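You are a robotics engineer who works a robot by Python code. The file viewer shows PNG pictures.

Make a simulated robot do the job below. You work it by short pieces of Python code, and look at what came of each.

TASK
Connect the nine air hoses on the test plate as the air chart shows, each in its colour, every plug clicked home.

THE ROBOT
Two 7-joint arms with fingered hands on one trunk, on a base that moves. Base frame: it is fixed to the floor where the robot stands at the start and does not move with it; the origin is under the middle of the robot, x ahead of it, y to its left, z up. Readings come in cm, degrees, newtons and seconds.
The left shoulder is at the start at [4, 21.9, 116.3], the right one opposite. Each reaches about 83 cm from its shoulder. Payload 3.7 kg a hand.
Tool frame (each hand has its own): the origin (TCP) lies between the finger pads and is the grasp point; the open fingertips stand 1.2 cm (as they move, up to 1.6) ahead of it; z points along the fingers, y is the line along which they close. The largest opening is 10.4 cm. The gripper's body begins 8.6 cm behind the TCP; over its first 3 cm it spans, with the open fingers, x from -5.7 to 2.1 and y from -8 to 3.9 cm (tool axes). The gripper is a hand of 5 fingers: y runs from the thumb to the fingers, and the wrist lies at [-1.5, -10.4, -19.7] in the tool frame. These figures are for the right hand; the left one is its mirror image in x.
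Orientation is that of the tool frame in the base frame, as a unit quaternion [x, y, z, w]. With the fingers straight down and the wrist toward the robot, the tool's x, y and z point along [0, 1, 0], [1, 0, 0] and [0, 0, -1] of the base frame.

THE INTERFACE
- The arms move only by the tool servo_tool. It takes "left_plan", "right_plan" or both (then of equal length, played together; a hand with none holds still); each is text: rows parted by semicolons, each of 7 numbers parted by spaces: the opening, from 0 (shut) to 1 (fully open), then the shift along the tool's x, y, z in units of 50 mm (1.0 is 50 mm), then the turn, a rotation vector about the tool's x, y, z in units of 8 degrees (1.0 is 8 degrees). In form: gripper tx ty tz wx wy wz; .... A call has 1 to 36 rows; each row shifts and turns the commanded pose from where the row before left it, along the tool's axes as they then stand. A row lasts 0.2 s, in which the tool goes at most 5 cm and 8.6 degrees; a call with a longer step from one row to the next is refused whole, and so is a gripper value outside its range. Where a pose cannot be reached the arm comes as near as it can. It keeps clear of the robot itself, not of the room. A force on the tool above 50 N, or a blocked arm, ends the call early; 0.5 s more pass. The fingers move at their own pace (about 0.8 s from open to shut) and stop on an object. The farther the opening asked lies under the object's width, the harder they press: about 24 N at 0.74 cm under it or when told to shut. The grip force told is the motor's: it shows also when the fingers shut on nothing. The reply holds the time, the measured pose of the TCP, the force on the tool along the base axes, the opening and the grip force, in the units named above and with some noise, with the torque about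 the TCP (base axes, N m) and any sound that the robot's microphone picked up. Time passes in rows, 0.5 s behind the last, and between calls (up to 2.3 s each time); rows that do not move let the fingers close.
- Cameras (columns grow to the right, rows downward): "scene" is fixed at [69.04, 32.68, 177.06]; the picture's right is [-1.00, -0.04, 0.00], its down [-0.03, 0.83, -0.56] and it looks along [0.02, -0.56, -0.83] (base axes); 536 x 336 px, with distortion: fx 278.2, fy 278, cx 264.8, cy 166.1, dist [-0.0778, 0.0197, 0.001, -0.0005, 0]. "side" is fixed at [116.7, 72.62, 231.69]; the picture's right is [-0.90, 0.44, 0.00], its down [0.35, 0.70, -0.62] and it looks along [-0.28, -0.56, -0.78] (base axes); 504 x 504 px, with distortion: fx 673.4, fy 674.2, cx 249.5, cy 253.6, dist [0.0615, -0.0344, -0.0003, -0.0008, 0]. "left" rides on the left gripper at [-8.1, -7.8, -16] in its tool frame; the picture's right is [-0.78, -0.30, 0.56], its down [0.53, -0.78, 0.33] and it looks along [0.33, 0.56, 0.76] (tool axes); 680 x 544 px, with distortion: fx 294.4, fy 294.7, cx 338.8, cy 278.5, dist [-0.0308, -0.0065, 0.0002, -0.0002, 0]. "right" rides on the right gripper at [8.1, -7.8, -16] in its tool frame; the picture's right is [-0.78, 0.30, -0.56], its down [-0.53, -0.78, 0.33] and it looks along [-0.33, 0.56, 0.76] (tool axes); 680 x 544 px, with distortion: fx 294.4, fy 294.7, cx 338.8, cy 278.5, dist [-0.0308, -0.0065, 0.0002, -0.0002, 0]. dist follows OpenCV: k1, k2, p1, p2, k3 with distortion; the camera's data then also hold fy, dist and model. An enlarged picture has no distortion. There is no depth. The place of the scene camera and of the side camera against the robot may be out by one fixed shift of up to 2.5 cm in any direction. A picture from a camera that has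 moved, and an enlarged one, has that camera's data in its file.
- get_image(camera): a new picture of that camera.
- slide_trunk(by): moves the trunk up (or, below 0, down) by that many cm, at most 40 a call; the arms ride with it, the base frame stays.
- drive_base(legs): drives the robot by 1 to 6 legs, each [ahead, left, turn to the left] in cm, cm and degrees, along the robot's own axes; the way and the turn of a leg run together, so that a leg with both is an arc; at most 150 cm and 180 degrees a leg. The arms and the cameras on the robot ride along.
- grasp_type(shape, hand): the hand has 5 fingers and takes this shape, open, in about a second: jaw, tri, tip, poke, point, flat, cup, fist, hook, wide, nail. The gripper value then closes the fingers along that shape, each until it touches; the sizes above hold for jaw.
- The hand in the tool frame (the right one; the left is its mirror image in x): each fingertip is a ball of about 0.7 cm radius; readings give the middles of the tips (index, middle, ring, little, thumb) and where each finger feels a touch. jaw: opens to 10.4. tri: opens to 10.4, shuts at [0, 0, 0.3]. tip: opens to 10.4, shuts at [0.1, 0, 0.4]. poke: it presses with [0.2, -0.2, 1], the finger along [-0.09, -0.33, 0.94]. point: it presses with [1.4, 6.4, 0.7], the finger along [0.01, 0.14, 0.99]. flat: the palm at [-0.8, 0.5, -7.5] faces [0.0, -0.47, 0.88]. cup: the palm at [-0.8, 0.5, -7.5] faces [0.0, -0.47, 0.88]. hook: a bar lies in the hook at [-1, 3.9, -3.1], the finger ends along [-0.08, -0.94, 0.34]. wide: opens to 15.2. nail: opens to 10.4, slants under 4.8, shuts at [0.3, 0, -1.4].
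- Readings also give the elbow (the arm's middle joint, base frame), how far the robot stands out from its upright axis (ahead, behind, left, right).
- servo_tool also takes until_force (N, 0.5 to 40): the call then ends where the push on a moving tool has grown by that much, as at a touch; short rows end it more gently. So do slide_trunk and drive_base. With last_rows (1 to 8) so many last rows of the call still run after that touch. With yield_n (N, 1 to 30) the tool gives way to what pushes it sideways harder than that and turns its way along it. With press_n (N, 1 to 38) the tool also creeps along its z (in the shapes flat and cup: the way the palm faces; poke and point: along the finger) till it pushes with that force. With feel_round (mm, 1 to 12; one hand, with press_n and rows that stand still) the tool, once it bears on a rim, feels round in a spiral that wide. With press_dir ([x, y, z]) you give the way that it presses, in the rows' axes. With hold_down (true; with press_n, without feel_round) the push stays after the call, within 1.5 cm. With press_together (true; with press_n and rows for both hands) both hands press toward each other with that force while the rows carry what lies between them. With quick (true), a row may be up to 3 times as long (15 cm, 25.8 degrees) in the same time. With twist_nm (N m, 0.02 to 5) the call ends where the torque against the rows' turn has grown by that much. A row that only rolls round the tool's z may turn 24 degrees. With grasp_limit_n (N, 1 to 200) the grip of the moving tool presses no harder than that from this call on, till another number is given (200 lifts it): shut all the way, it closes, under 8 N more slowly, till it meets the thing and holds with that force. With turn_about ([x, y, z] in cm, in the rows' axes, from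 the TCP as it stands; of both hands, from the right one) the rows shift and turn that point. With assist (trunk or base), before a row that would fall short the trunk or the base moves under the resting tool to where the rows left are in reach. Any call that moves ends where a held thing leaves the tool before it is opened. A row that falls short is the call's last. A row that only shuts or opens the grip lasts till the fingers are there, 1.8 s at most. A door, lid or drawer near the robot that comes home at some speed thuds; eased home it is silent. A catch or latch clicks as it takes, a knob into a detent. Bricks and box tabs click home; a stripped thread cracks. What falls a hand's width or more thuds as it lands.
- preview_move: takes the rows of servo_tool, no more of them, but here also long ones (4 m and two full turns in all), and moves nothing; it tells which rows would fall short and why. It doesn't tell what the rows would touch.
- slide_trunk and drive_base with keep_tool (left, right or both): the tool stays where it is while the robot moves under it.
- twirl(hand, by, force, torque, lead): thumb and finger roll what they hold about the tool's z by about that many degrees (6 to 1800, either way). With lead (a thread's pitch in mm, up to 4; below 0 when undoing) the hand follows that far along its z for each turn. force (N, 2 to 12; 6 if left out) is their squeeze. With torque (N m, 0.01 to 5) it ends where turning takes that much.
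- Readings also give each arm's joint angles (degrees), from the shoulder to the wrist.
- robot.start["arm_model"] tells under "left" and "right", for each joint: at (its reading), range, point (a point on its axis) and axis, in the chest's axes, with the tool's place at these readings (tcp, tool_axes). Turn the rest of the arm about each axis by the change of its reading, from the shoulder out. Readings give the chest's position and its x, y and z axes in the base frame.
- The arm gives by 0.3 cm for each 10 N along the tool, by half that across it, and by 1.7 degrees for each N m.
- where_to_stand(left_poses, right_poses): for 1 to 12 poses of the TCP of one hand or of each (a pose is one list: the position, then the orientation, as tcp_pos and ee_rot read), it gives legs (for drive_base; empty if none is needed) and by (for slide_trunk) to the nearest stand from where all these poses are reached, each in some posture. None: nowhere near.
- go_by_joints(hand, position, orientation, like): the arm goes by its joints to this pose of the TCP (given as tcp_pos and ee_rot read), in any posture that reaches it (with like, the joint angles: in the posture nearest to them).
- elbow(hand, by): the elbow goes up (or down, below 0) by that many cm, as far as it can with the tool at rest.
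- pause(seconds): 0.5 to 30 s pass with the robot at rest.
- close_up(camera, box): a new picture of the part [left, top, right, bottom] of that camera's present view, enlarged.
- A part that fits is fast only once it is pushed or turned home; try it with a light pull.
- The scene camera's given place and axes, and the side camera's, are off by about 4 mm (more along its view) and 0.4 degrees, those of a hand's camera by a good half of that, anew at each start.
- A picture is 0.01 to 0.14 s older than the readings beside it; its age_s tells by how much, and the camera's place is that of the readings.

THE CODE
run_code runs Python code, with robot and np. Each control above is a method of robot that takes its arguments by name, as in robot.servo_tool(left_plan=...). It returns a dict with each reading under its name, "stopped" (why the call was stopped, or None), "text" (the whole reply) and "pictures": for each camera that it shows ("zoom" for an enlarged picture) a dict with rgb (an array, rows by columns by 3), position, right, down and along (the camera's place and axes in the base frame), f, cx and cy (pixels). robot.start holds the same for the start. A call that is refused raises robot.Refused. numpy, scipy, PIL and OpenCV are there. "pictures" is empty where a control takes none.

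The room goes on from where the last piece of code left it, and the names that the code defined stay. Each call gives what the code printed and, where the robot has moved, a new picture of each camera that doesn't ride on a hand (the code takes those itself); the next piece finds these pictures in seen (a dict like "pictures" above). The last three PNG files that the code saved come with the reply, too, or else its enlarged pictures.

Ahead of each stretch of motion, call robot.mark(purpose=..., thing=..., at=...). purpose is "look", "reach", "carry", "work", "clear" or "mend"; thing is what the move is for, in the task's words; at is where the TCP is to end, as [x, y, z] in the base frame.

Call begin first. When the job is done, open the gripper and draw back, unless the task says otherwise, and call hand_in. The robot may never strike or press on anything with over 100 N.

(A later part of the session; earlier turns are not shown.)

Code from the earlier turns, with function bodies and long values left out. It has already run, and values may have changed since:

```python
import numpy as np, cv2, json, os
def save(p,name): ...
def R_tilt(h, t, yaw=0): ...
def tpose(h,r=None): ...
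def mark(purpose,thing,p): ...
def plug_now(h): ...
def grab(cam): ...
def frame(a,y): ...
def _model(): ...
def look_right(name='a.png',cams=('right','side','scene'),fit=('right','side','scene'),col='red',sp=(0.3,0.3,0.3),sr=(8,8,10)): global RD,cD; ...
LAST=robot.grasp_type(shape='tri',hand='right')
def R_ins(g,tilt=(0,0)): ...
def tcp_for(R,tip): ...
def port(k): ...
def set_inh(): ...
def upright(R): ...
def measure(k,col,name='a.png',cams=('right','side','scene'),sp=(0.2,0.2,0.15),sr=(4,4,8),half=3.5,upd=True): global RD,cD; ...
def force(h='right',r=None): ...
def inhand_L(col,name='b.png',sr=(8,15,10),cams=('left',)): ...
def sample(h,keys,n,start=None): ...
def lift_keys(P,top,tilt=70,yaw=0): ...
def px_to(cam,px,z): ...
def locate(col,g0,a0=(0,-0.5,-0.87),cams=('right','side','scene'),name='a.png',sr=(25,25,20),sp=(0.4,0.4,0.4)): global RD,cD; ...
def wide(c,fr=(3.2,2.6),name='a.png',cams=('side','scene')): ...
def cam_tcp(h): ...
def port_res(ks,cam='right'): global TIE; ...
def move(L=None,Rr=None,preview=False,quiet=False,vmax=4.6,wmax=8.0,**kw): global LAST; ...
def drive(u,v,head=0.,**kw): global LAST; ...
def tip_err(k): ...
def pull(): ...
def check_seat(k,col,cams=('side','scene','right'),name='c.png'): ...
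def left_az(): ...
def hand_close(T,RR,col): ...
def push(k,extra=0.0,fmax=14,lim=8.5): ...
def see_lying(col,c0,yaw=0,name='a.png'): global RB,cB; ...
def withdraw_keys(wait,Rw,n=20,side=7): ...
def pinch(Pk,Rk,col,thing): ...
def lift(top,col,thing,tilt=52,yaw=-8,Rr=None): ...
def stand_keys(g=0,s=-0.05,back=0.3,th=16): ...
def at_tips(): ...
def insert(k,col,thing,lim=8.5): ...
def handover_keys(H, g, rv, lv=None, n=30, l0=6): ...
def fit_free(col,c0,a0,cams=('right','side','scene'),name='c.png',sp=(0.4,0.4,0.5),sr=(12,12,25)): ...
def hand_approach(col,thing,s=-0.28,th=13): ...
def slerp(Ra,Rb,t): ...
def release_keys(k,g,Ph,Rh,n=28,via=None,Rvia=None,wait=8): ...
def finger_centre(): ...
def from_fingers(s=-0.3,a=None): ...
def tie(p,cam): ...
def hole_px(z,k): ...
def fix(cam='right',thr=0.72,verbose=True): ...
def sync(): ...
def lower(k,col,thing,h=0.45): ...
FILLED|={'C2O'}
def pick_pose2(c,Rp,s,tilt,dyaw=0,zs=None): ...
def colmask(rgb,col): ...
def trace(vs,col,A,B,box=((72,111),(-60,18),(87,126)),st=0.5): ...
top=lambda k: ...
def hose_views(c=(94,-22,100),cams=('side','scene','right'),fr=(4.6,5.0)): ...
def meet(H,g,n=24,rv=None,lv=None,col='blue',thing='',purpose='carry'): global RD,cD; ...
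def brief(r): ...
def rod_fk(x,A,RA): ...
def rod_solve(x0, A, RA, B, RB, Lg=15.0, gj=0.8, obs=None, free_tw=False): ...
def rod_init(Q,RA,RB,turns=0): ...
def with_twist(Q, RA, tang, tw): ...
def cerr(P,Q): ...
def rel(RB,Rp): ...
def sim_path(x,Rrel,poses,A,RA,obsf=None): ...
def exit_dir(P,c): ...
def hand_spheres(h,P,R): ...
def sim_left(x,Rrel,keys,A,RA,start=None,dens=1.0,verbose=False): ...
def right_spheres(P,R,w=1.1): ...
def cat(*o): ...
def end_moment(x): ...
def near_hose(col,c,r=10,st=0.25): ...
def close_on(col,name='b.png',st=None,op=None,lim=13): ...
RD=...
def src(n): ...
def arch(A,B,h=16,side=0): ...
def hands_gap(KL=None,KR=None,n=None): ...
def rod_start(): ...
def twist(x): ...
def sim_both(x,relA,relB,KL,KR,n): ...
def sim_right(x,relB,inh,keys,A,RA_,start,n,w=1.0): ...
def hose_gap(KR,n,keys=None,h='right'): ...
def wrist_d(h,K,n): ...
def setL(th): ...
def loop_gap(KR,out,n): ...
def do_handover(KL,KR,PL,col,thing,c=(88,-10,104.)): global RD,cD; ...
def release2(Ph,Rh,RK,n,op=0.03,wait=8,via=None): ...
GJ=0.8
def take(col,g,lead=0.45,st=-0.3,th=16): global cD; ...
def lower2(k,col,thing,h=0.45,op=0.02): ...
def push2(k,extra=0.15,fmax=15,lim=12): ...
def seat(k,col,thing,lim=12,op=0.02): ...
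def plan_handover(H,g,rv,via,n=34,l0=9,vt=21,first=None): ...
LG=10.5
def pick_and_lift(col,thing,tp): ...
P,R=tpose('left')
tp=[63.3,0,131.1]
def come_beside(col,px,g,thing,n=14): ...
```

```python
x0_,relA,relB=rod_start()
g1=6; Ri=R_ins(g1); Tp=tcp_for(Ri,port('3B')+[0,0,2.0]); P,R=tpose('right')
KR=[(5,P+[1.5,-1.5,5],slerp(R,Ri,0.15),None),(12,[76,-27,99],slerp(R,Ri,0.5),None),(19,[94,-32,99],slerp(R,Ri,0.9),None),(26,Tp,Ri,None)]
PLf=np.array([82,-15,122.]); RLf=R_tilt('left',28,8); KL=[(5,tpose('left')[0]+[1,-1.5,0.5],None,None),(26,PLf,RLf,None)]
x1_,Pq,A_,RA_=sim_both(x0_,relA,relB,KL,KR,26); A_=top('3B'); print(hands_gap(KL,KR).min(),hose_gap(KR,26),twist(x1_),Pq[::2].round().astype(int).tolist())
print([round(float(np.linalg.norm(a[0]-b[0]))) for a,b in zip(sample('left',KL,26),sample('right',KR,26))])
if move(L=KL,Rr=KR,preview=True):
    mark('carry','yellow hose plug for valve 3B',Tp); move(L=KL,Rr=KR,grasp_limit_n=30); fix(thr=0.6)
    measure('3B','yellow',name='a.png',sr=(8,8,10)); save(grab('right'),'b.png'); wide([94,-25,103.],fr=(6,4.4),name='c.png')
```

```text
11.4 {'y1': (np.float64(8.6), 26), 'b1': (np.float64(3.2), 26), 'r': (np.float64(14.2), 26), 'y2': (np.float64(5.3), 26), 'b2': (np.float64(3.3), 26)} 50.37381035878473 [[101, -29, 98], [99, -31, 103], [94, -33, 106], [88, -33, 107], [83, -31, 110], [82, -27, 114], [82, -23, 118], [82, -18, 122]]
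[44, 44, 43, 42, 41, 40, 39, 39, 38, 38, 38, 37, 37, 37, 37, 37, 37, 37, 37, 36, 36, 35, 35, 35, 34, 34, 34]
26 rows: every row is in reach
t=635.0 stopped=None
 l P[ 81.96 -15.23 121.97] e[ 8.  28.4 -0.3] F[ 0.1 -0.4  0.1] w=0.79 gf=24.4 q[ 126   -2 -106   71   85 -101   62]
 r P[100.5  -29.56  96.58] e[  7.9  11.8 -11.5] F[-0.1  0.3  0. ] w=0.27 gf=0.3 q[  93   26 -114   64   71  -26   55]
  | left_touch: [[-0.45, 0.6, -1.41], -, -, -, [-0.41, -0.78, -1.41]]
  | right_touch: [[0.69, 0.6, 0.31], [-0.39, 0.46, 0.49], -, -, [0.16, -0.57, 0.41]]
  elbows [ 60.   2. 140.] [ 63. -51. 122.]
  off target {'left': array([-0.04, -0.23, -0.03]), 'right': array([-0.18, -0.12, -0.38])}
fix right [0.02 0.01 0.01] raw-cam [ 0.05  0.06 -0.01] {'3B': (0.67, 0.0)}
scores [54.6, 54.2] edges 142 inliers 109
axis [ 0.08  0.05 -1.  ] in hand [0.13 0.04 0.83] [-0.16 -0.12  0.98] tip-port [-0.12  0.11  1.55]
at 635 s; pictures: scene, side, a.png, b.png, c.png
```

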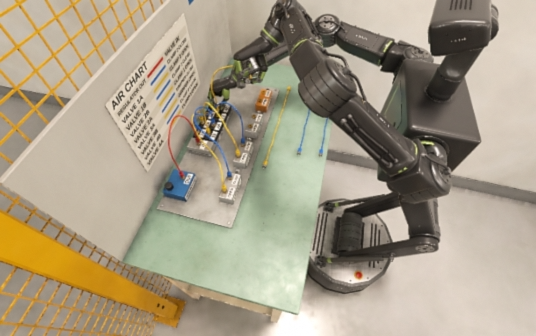

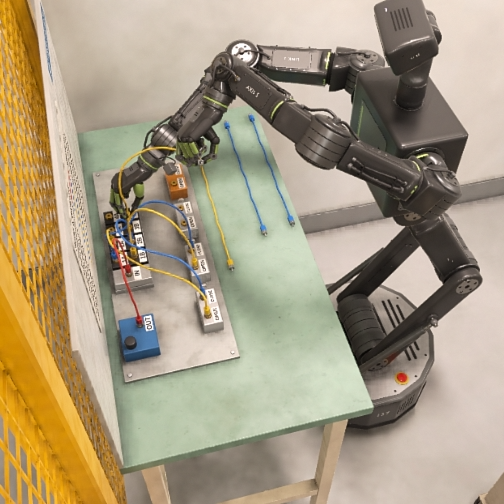

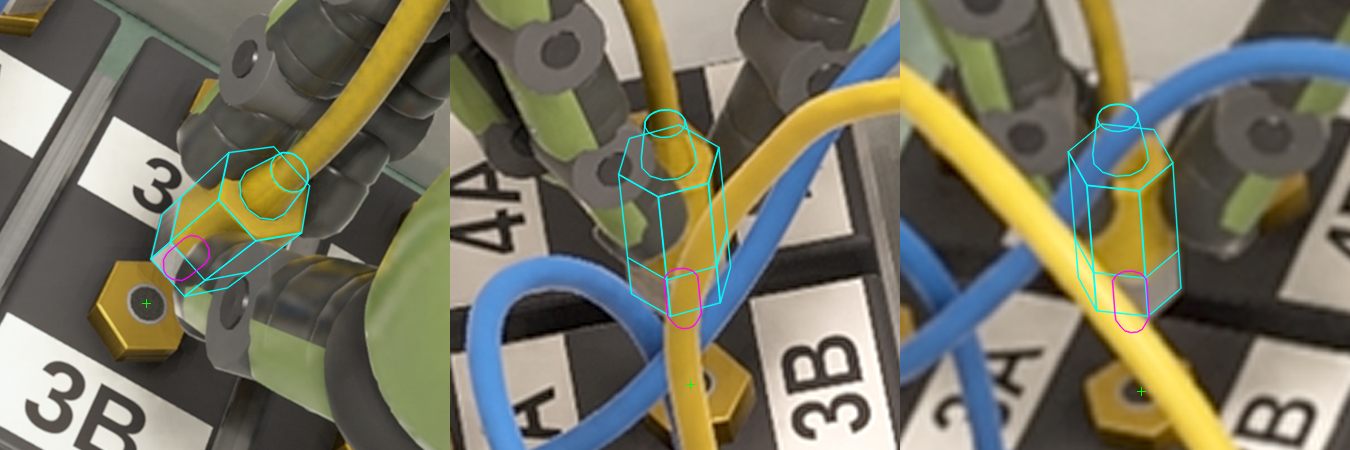

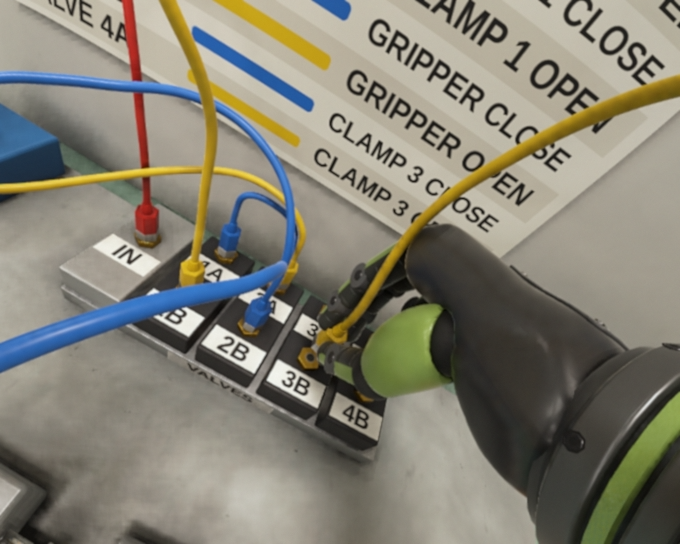

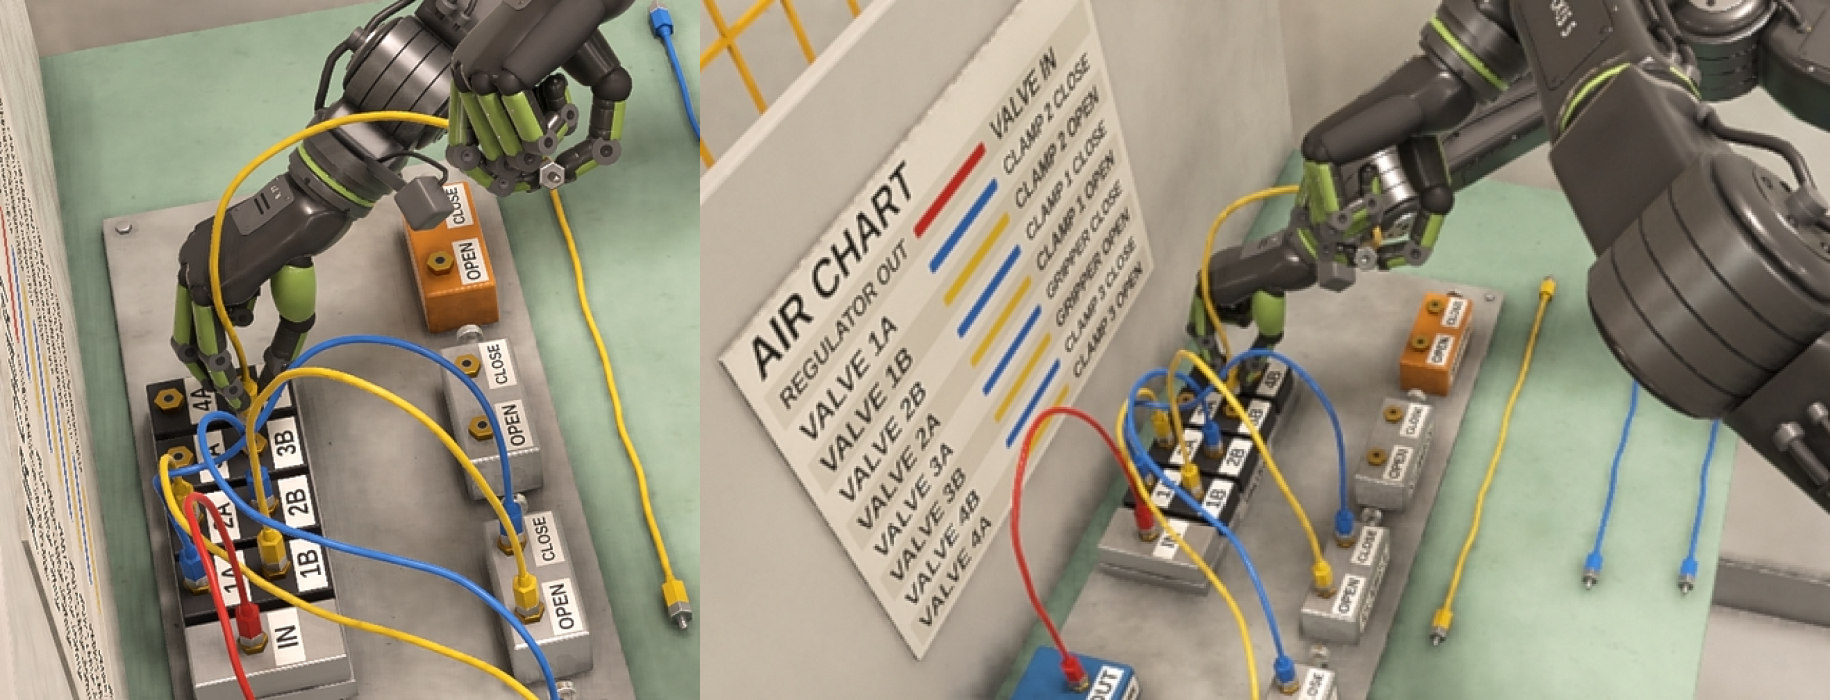

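```python
print(np.array(LAST['right_fingertips'])[[0,1,4]].ravel())
def lower2(k,col,thing,h=0.45,op=0.02,lim=9):
    Ri=upright(tpose('right')[1]); Tp=tcp_for(Ri,port(k)+[-0.02,0,h]); P,R=tpose('right')
    mark('work',thing,Tp-[0,0,1.5])
    move(Rr=[(1,P+(Tp-P)*0.05,R,op),(5,Tp,Ri,None)],quiet=True,grasp_limit_n=lim); fix(thr=0.6); measure(k,col,sp=(0.1,0.1,0.12),sr=(4,4,6),half=2.8)
    print('grip',LAST['right_grip_width'],LAST['right_gripper_force'],np.array(LAST['right_fingertips'])[[0,1,4]].ravel()); return tip_err(k)
def seat(k,col,thing,lim=12,op=0.02,l0=9):
    e=lower2(k,col,thing,h=0.45,op=op,lim=l0); print('err',e,force())
    if np.hypot(*e[:2])<0.3 and RD[2,2]<-0.992:
        ok=push2(k,lim=lim); print('snap',ok)
        if ok: pull(); FILLED.add(k)
        measure(k,col,name='b.png',upd=False,sp=(0.2,0.2,0.4)); save(grab('right'),'c.png'); return ok
seat('3B','yellow','yellow hose plug into valve 3B',op=0.0,l0=6)
```

```text
[ 0.84  0.68  0.44 -0.94  0.81  0.39  0.06 -1.2   0.25]
no ports
scores [41.9, 41.9] edges 127 inliers 104
axis [-0.01  0.04 -1.  ] in hand [0.12 0.15 0.95] [-0.13 -0.11  0.99] tip-port [-0.03  0.11  0.37]
grip 0.21 6.3 [ 0.86  0.57  0.38 -0.83  0.85  0.43  0.11 -1.14  0.28]
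err [-0.03  0.11  0.37] [ 0.02 -0.1  -0.7 ]
t=639.5 stopped=None
 l P[ 81.93 -15.24 122.09] e[ 8.1 28.4 -0.3] F[-0.6  0.7 -0.1] w=0.79 gf=23.4 q[ 126   -2 -106   71   85 -101   62]
 r P[100.83 -29.6   94.02] e[ 7.2  9.5 -6.9] F[-2.8 -1.3 11.8] w=0.07 gf=11.8 q[  89   21 -112   55   81  -30   43]
  | left_touch: [[-0.38, 0.58, -1.39], -, -, -, [-0.35, -0.73, -1.36]]
  | right_touch: [[0.89, 0.53, 0.23], [-0.48, 0.49, 0.73], -, -, [0.16, -0.35, 0.4]]
  | heard: snap
  elbows [ 60.   2. 140.] [ 64. -49. 120.]
  off target {'right': array([0.15, 0.  , 0.79])}
[ 0.97  0.49  0.4  -0.9   0.75  0.47  0.15 -0.87  0.24]
snap True
pull [-1.37  0.03 -4.51] moved [ 0.02 -0.06  0.15] w 0.0 []
scores [46.1, 46.0] edges 127 inliers 107
axis [-0.06  0.04 -1.  ] in hand [0.12 0.23 0.99] [-0.12 -0.16  0.98] tip-port [-0.   -0.04 -1.03]
at 641 s; pictures: scene, side, a.png, b.png, c.png
```

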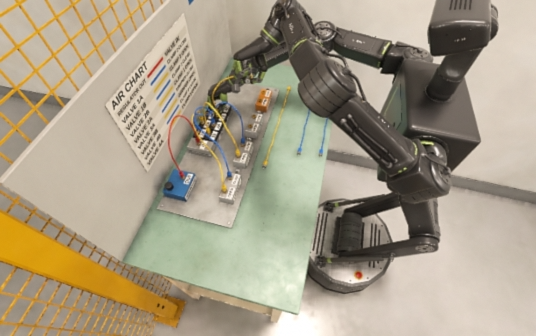

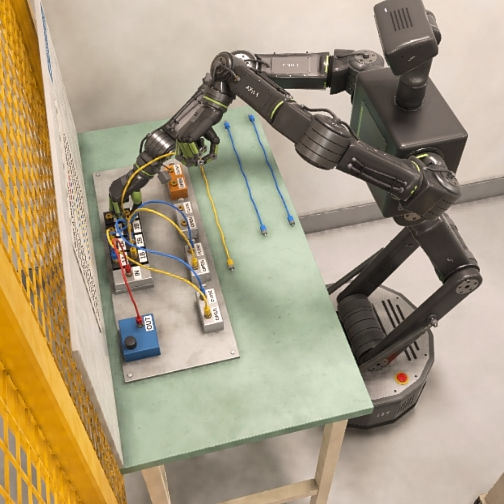

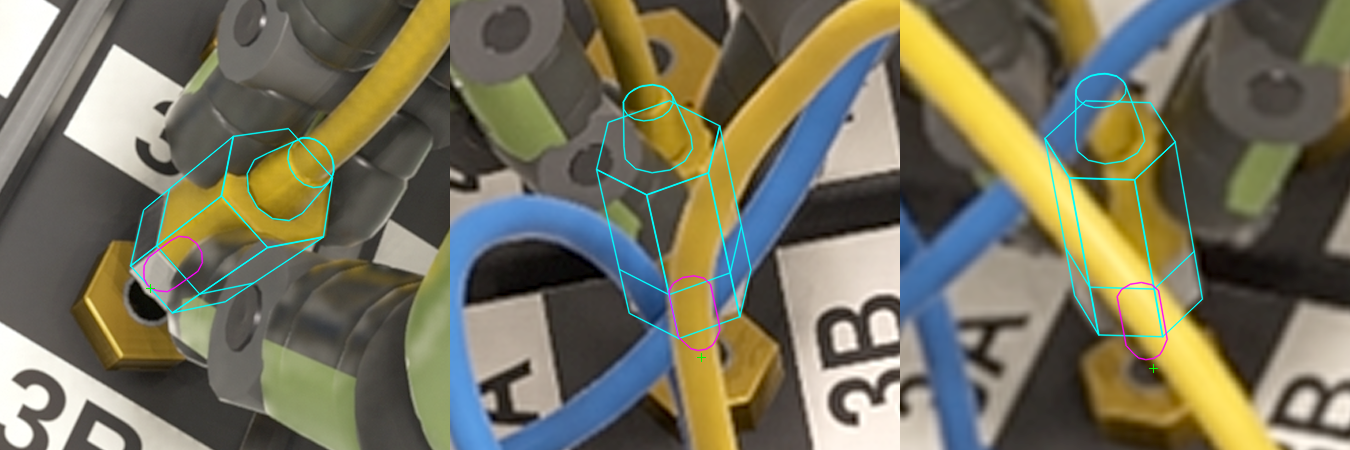

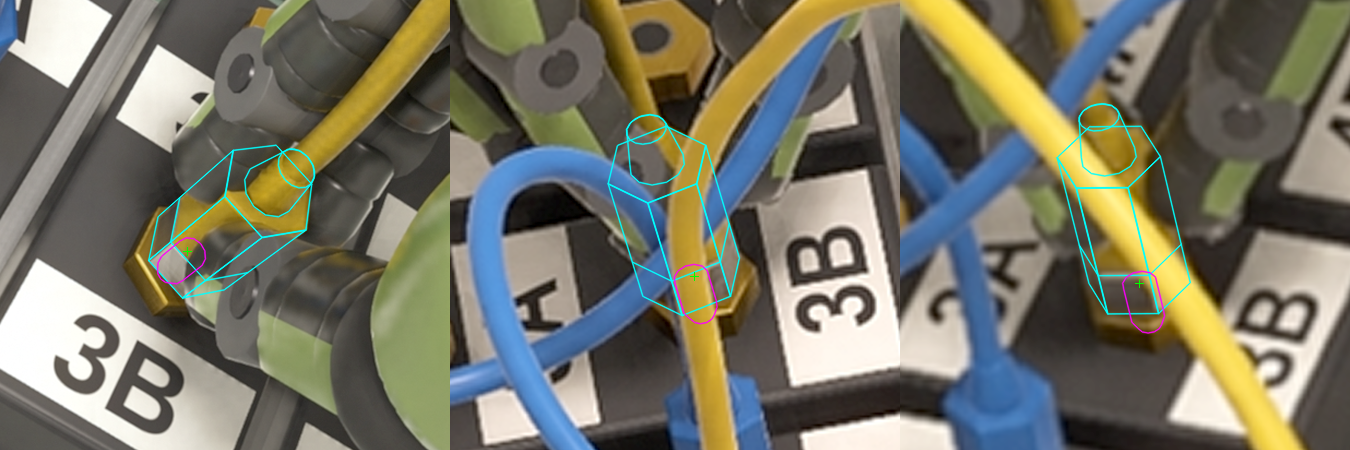

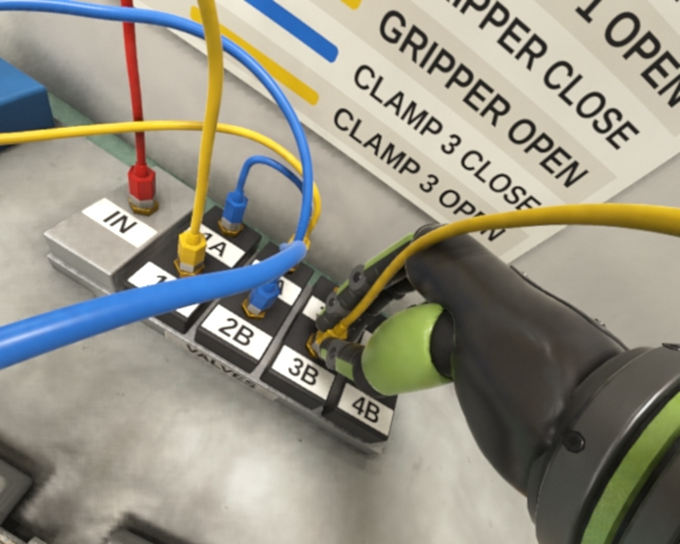

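```python
inhand_L('yellow',name=None,sr=(8,15,10)); cL,RpL=plug_now('left'); B=cL-1.7*RpL[:,2]
vs=hose_views(c=(92,-26,108),cams=('side','scene','right','left'))
Q=trace(vs,'yellow',top('3B'),B,box=((78,108),(-42,-12),(94,128)))
def init_from(Q,tw):
    global x1_,relB,RA_,A_
    cL,RpL=plug_now('left'); A_=Q[0]; RA_=frame([0,0,1.],[1,0,0]); x,RB_=with_twist(Q,RA_,RpL[:,2],tw); relB=RpL.T@RB_
    x1_,Pq=rod_solve(x,A_,RA_,Q[-1],RB_,LG,GJ,obs=tuple(a[:-3] for a in right_spheres(*tpose('right'),0.5))); print('fit %.1f'%cerr(Pq,Q),'tw %.0f'%twist(x1_))
tw0=twist(x1_); print(tw0)
xs,relBs,RAs=x1_.copy(),relB.copy(),RA_.copy()
if Q is not None:
    for tw in(-40,0,40): init_from(Q,tw)
    init_from(Q,0)
KL,KR,PL,x2,out=plan_handover((77,-35,107),-55,[(11,[99,-39.5,98.5],R_tilt('right',-10,0),None),(18,[86,-47,101],R_tilt('right',-12,-15),None),(26,[74,-44,107],R_tilt('right',-13,-38),None)],(80,-22,118),l0=10,vt=22)
move(L=KL,Rr=KR,preview=True)
```

```text
scores [41.3, 40.8] edges 90 inliers 90
left in hand [-1.06  0.15 -1.19] theta 90.4 swivel 2.5 axis [-0.08  0.87  0.48]
yellow len 41.5 [[101, -29, 95], [101, -29, 98], [101, -29, 102], [100, -29, 105], [99, -30, 108], [96, -30, 110], [93, -30, 112], [90, -30, 114], [87, -29, 115], [85, -27, 117], [84, -24, 118], [83, -22, 120], [83, -18, 122]]
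50.37381035878473
fit 0.7 tw -30
fit 3.2 tw -12
fit 4.6 tw 13
fit 3.2 tw -12
jump 4.6 twist 101 [[101, -29, 95], [101, -30, 101], [99, -32, 106], [95, -34, 111], [91, -36, 114], [85, -36, 116], [80, -35, 114], [77, -35, 109]] [(-12, 0.7, 4.6), (-10, 2.5, 7.0), (-8, 5.2, 8.4), (-6, 8.2, 8.8)]
loop [-1.5, -1.5, -0.2, 2.1, 5.2, 7.3, 9.0, 11.2, 12.2, 13.1, 14.2, 14.5, 13.3, 10.8, 7.1, 5.2, 4.7]
wrists 36.0 30.0 hands 4.7 {'y1': (np.float64(8.9), 0), 'b1': (np.float64(3.6), 0), 'r': (np.float64(14.2), 2), 'y2': (np.float64(4.2), 2), 'b2': (np.float64(3.7), 0)} {'y1': (np.float64(14.8), 25), 'b1': (np.float64(11.5), 28), 'r': (np.float64(23.6), 0), 'y2': (np.float64(23.5), 27), 'b2': (np.float64(20.8), 26)}
35 rows: every row is in reach
at 641 s; pictures: scene, side, 2757_zoom.png, 2759_zoom.png, 2761_zoom.png
```

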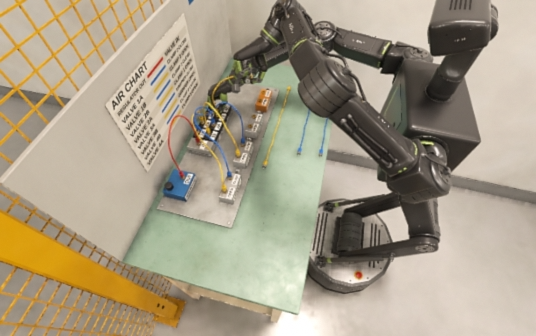

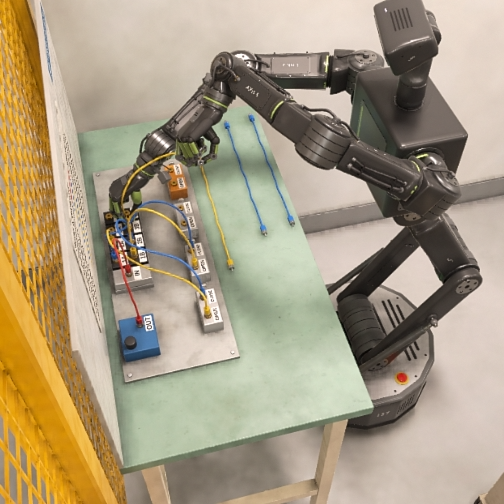

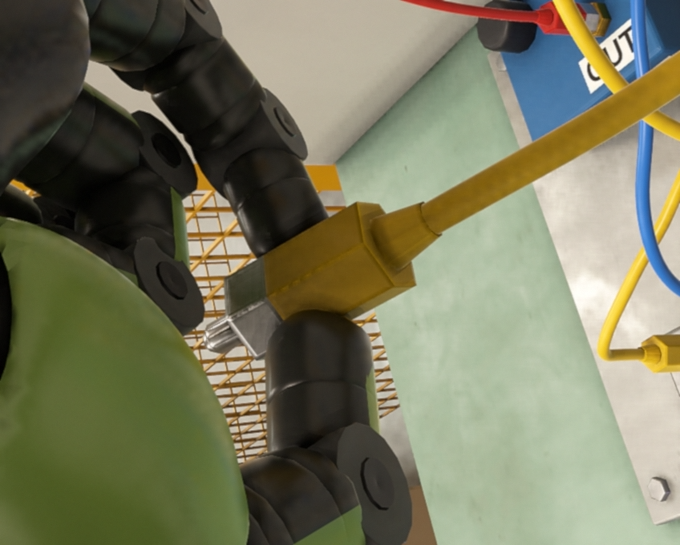

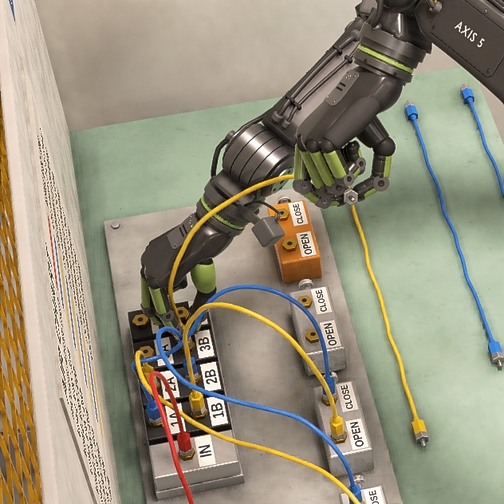

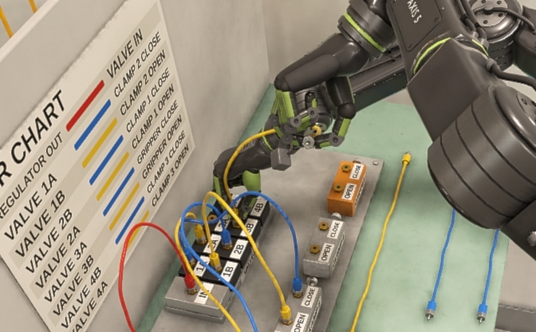

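```python
do_handover(KL,KR,PL,'yellow','yellow hose, second plug to the right hand',c=(88,-32,103.))
```

```text
35 rows: every row is in reach
t=648.6 stopped=None
 l P[ 77.33 -36.05 105.98] e[131.7 -86.9  96.6] F[ 0.5 -0.2 -1.4] w=0.75 gf=23.7 q[ 50   1 -86 100 -36 -78 173]
 r P[ 72.36 -37.97 111.46] e[-52.2  11.3  -0. ] F[0.1 1.6 0.5] w=2.72 gf=0.1 q[ 124   47 -108  129   77  -98  133]
  | left_touch: [[-0.53, 0.54, -1.58], -, -, -, [-0.42, -0.78, -1.41]]
  elbows [ 58.   3. 102.] [ 53. -61. 134.]
  off target {'left': array([-0.2 ,  0.04,  0.03]), 'right': array([-0.02,  0.14,  0.31])}
fix right [0.06 0.02 0.02] raw-cam [-0.   -0.03  0.03] {'C3O': (0.88, 0.01), 'C3C': (0.89, 0.01), 'GO': (0.89, 0.02)}
scores [49.0, 49.0] edges 87 inliers 84
left in hand [-1.1   0.16 -1.14] theta 91.4 swivel 0.6 axis [-0.05 -0.01 -1.  ]
scores [171.2, 168.9] edges 372 inliers 314
plug [ 76.56 -34.82 107.18] [-0.03 -0.03 -1.  ] in hand [4.25 0.06 5.24] [-0.24  0.    0.97] tips in plug frame [array([-0.74, -4.74, -3.89]), array([-0.34, -6.45, -3.43]), array([ 3.46, -4.63, -3.69])]
at 649 s; pictures: scene, side, a.png, b.png, c.png
```

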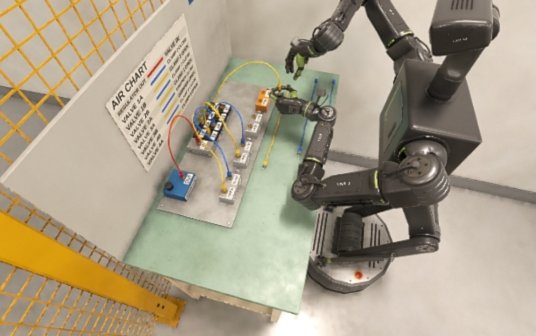

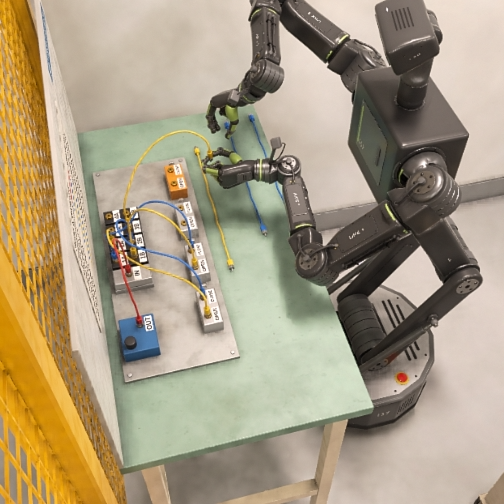

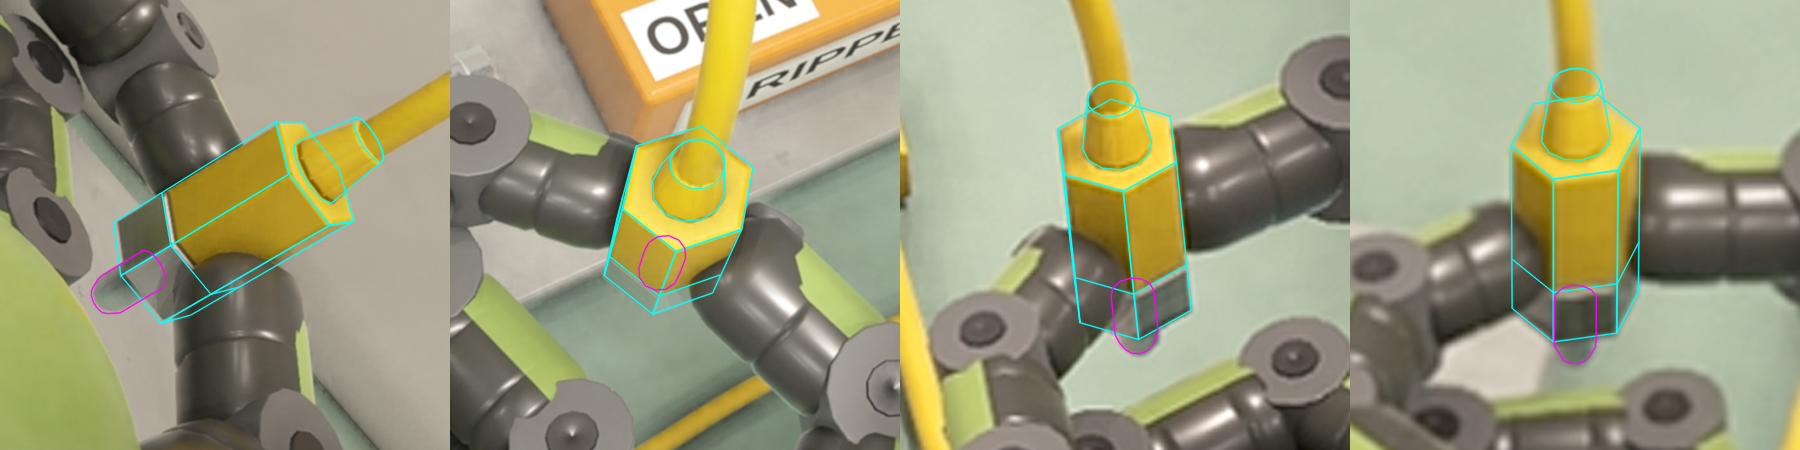

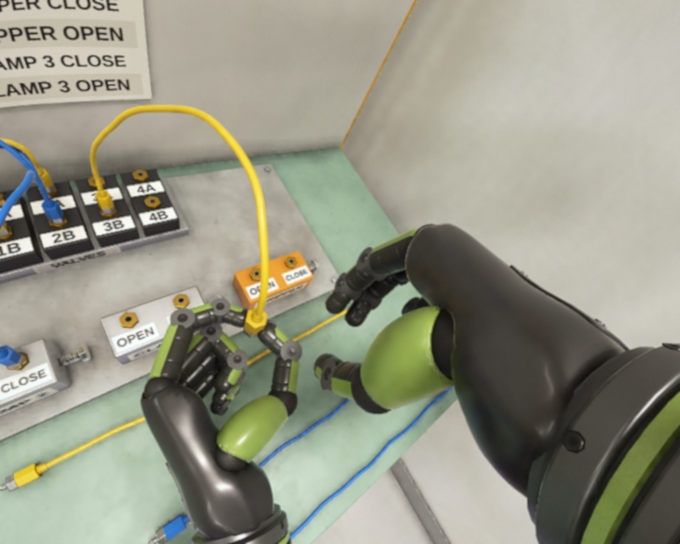

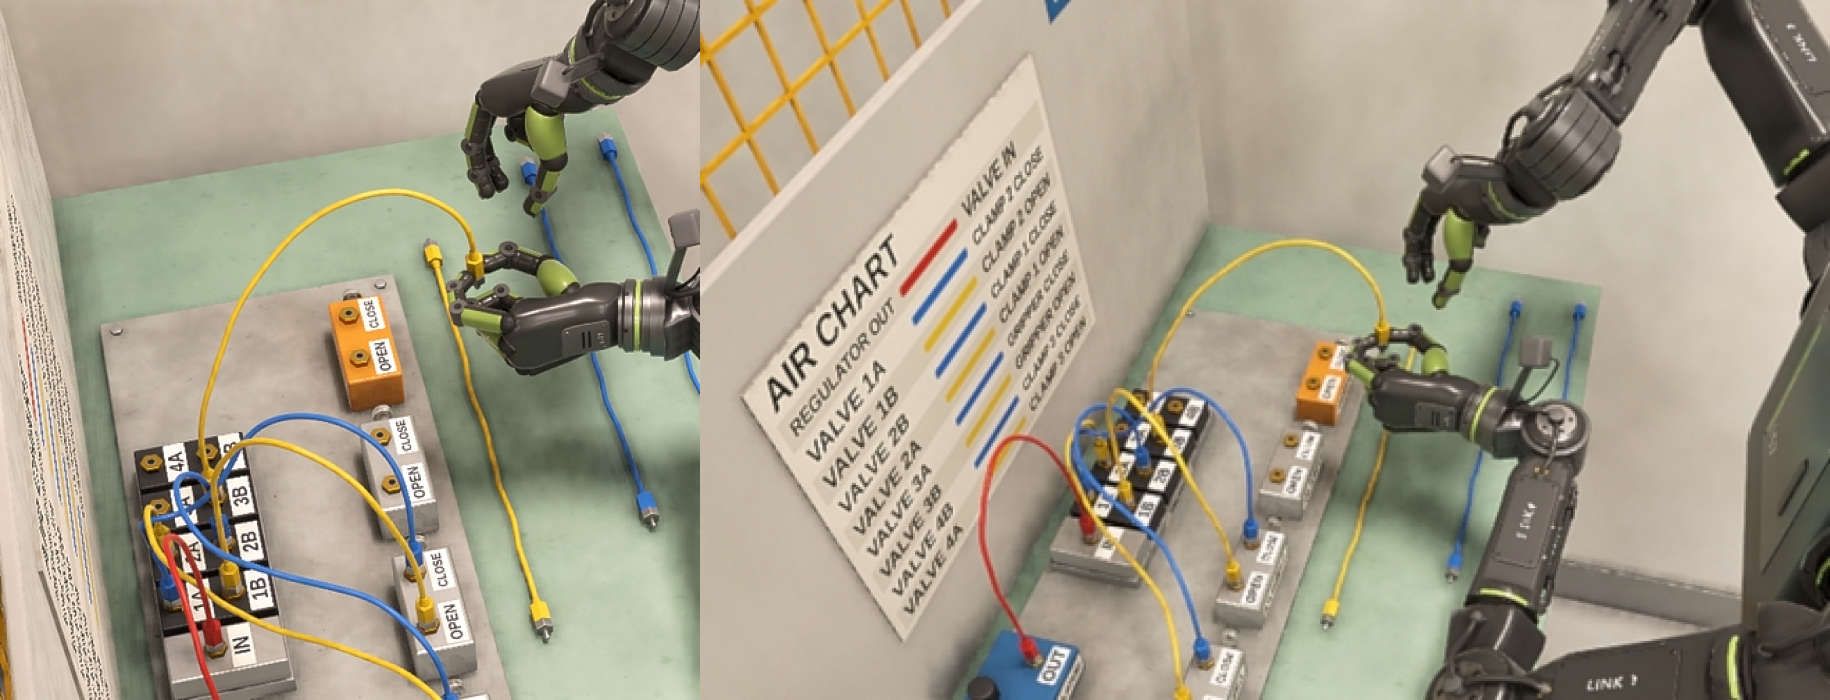

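```python
def receive(col,thing):
    q,s=hand_approach(col,thing)
    if abs(q[0])<0.55 and abs(q[1]-0.15)<0.5:
        close_on(col,name='b.png',st=-0.3,lim=11,op=0.04); set_inh(); save(grab('right'),'c.png'); return True
receive('yellow','yellow hose plug for gripper OPEN')
```

```text
g -55.62618068624823 gap [0.15 1.02 0.78 0.02 0.53 0.63]
scores [80.9, 80.8] edges 219 inliers 184
plug [ 76.54 -34.95 107.03] [-0.02  0.03 -1.  ] in hand [-0.08  0.3   0.77] [-0.18 -0.04  0.98] tips in plug frame [array([-1.73,  0.36, -0.57]), array([-1.21, -1.3 , -0.27]), array([ 2.02,  0.7 , -0.42])]
at tips [-0.    0.31] s -0.42 axis [-0.18 -0.04  0.98]
at tips [-0.    0.31] s -0.42 axis [-0.18 -0.04  0.98]
t=653.8 stopped=None
 l P[ 77.25 -36.08 106.11] e[134.8 -87.4  99.7] F[-0.2  0.1 -0.2] w=0.71 gf=24.2 q[ 50   1 -85 100 -36 -77 172]
 r P[ 76.35 -34.86 107.66] e[-55.4  10.4  -0.3] F[ 0.1 -0.2  0.1] w=0.82 gf=11.3 q[ 117   36 -111  120   74  -96  138]
  | left_touch: [[-0.53, 0.72, -1.39], -, -, -, [-0.42, -0.69, -1.44]]
  | right_touch: [[0.69, 0.64, 0.38], [-0.81, 0.6, 0.65], -, -, [0.09, -0.5, 0.34]]
  elbows [ 58.   3. 102.] [ 57. -56. 133.]
  off target {'right': array([-0.04, -0.  , -0.03])}
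scores [52.9, 52.8] edges 150 inliers 123
plug [ 76.57 -34.94 107.1 ] [-0.05  0.12 -0.99] in hand [0.03 0.21 0.57] [-0.15 -0.14  0.98] tips in plug frame [array([-0.63,  0.51, -0.47]), array([-0.63, -1.16, -0.17]), array([ 1.23,  0.2 , -0.16])]
at tips [0.06 0.24] s -0.22 axis [-0.15 -0.14  0.98]
[ 0.76  0.71  0.28 -0.87  1.17  0.39 -0.1  -0.99  0.22]
at 654 s; pictures: scene, side, a.png, b.png, c.png
```

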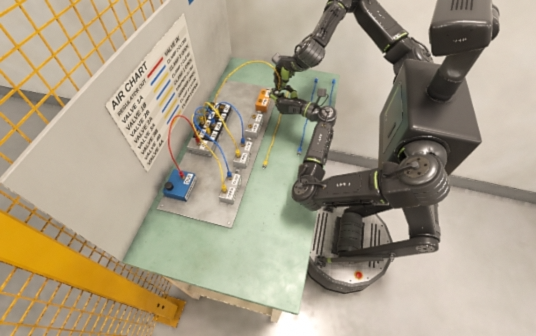

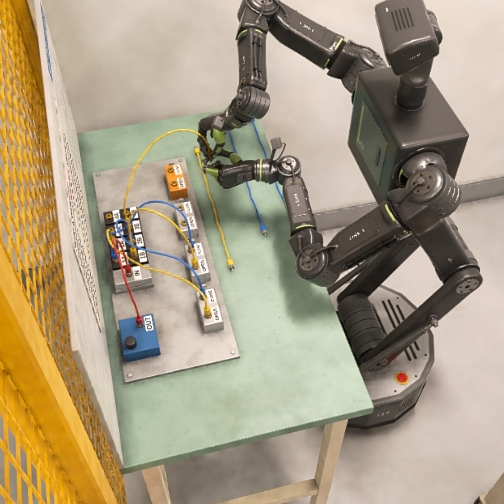

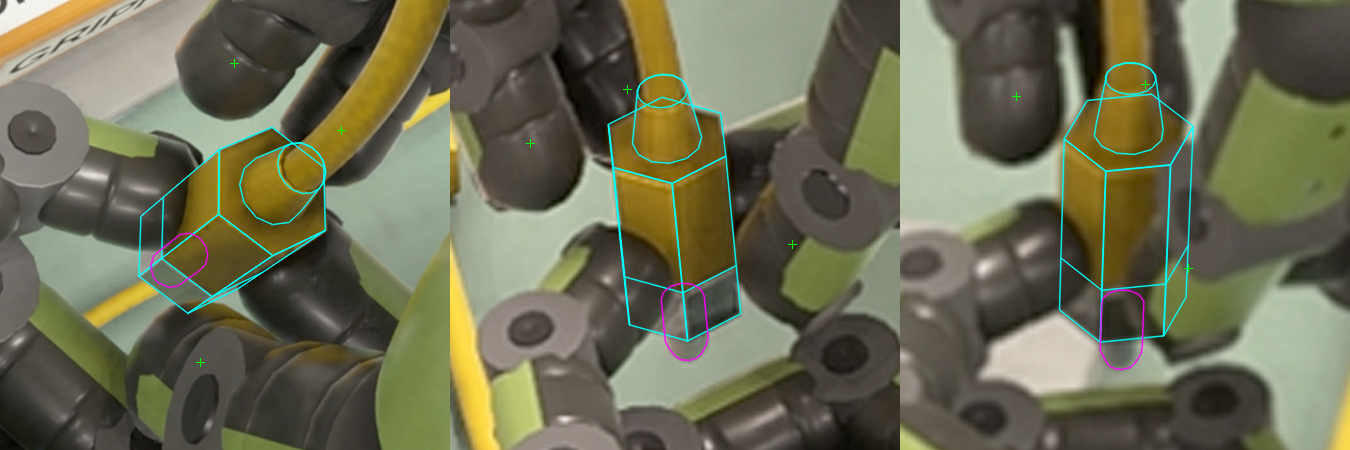

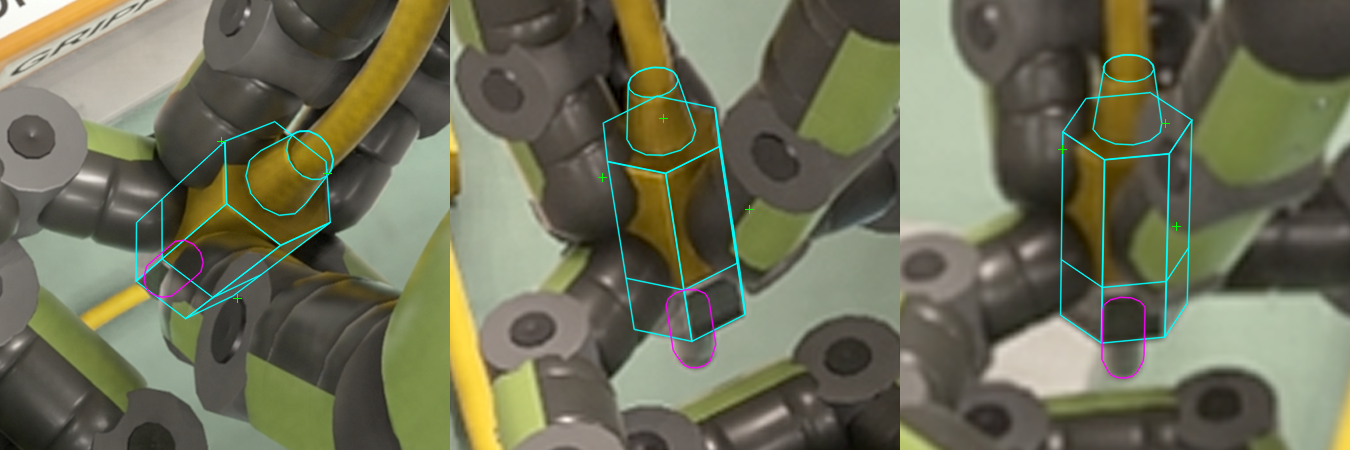

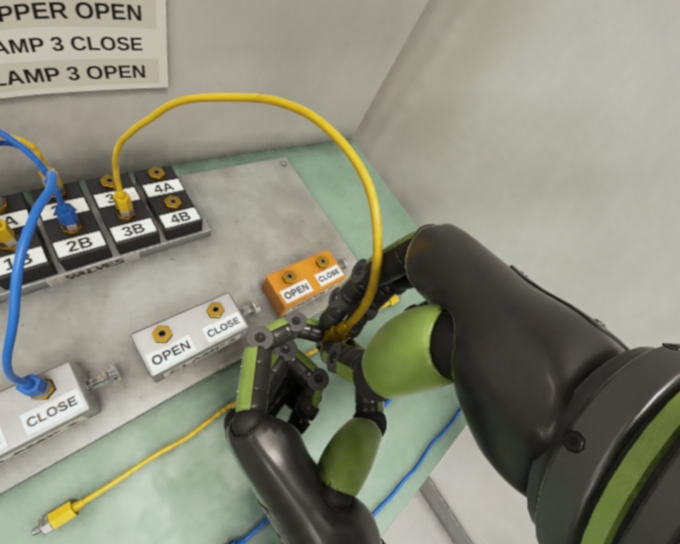

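```python
Ri=R_ins(-52); Tp=tcp_for(Ri,port('GO')+[0,0,2.0])
RK=[(17,[84,-41,102],slerp(tpose('right')[1],Ri,0.8),None),(23,Tp,Ri,None),(26,Tp,Ri,None)]
KL,KR=release2([67,-13,101],R_tilt('left',0,0),RK,26,op=0.04,via=[71,-20,104],wait=9)
print(hands_gap(KL,KR).min(),hose_gap(KR,26),wrist_d('left',KL,26).min(),wrist_d('right',KR,26).min())
if move(L=KL,Rr=KR,preview=True):
    mark('carry','yellow hose plug for gripper OPEN',Tp)
    move(L=KL,Rr=KR,grasp_limit_n=10); fix(thr=0.6)
    measure('GO','yellow',name='a.png',sr=(8,8,10)); save(grab('right'),'b.png'); wide([94,-33,102.],fr=(5.6,4.4),name='c.png')
```

```text
3.0 {'y1': (np.float64(22.5), 23), 'b1': (np.float64(16.6), 20), 'r': (np.float64(31.6), 23), 'y2': (np.float64(25.5), 23), 'b2': (np.float64(22.3), 23)} 27.0 35.0
26 rows: every row is in reach
t=660.6 stopped=None
 l P[ 67.08 -13.05 100.83] e[ 0.  -0.4  0.2] F[-1.4 -0.4 -0.9] w=2.65 gf=0.0 q[  82   26  -85  133   48 -104  100]
 r P[ 85.91 -42.38  96.86] e[-50.8   8.8  -7.9] F[-0.9 -0.4 -0.3] w=0.63 gf=5.4 q[ 104   38 -123  103   51  -80  130]
  | right_touch: [[0.73, 0.72, 0.33], [-0.56, 0.58, 0.5], -, -, [0.23, -0.46, 0.26]]
  elbows [ 63.  17. 118.] [ 59. -57. 127.]
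  off target {'left': array([ 0.08, -0.05, -0.17]), 'right': array([ 0.02, -0.1 ,  0.04])}
fix right [-0.02  0.1   0.04] raw-cam [ 0.   -0.06 -0.06] {'3A': (0.62, 0.05), '4A': (0.9, 0.01), '4B': (0.89, 0.0), 'C3O': (0.69, 0.01), 'C3C': (0.67, 0.01), 'GO': (0.82, 0.02)}
scores [69.0, 68.8] edges 175 inliers 162
axis [ 0.01  0.02 -1.  ] in hand [0.1  0.17 0.56] [-0.13 -0.15  0.98] tip-port [0.05 0.13 2.1 ]
at 661 s; pictures: scene, side, a.png, b.png, c.png
```

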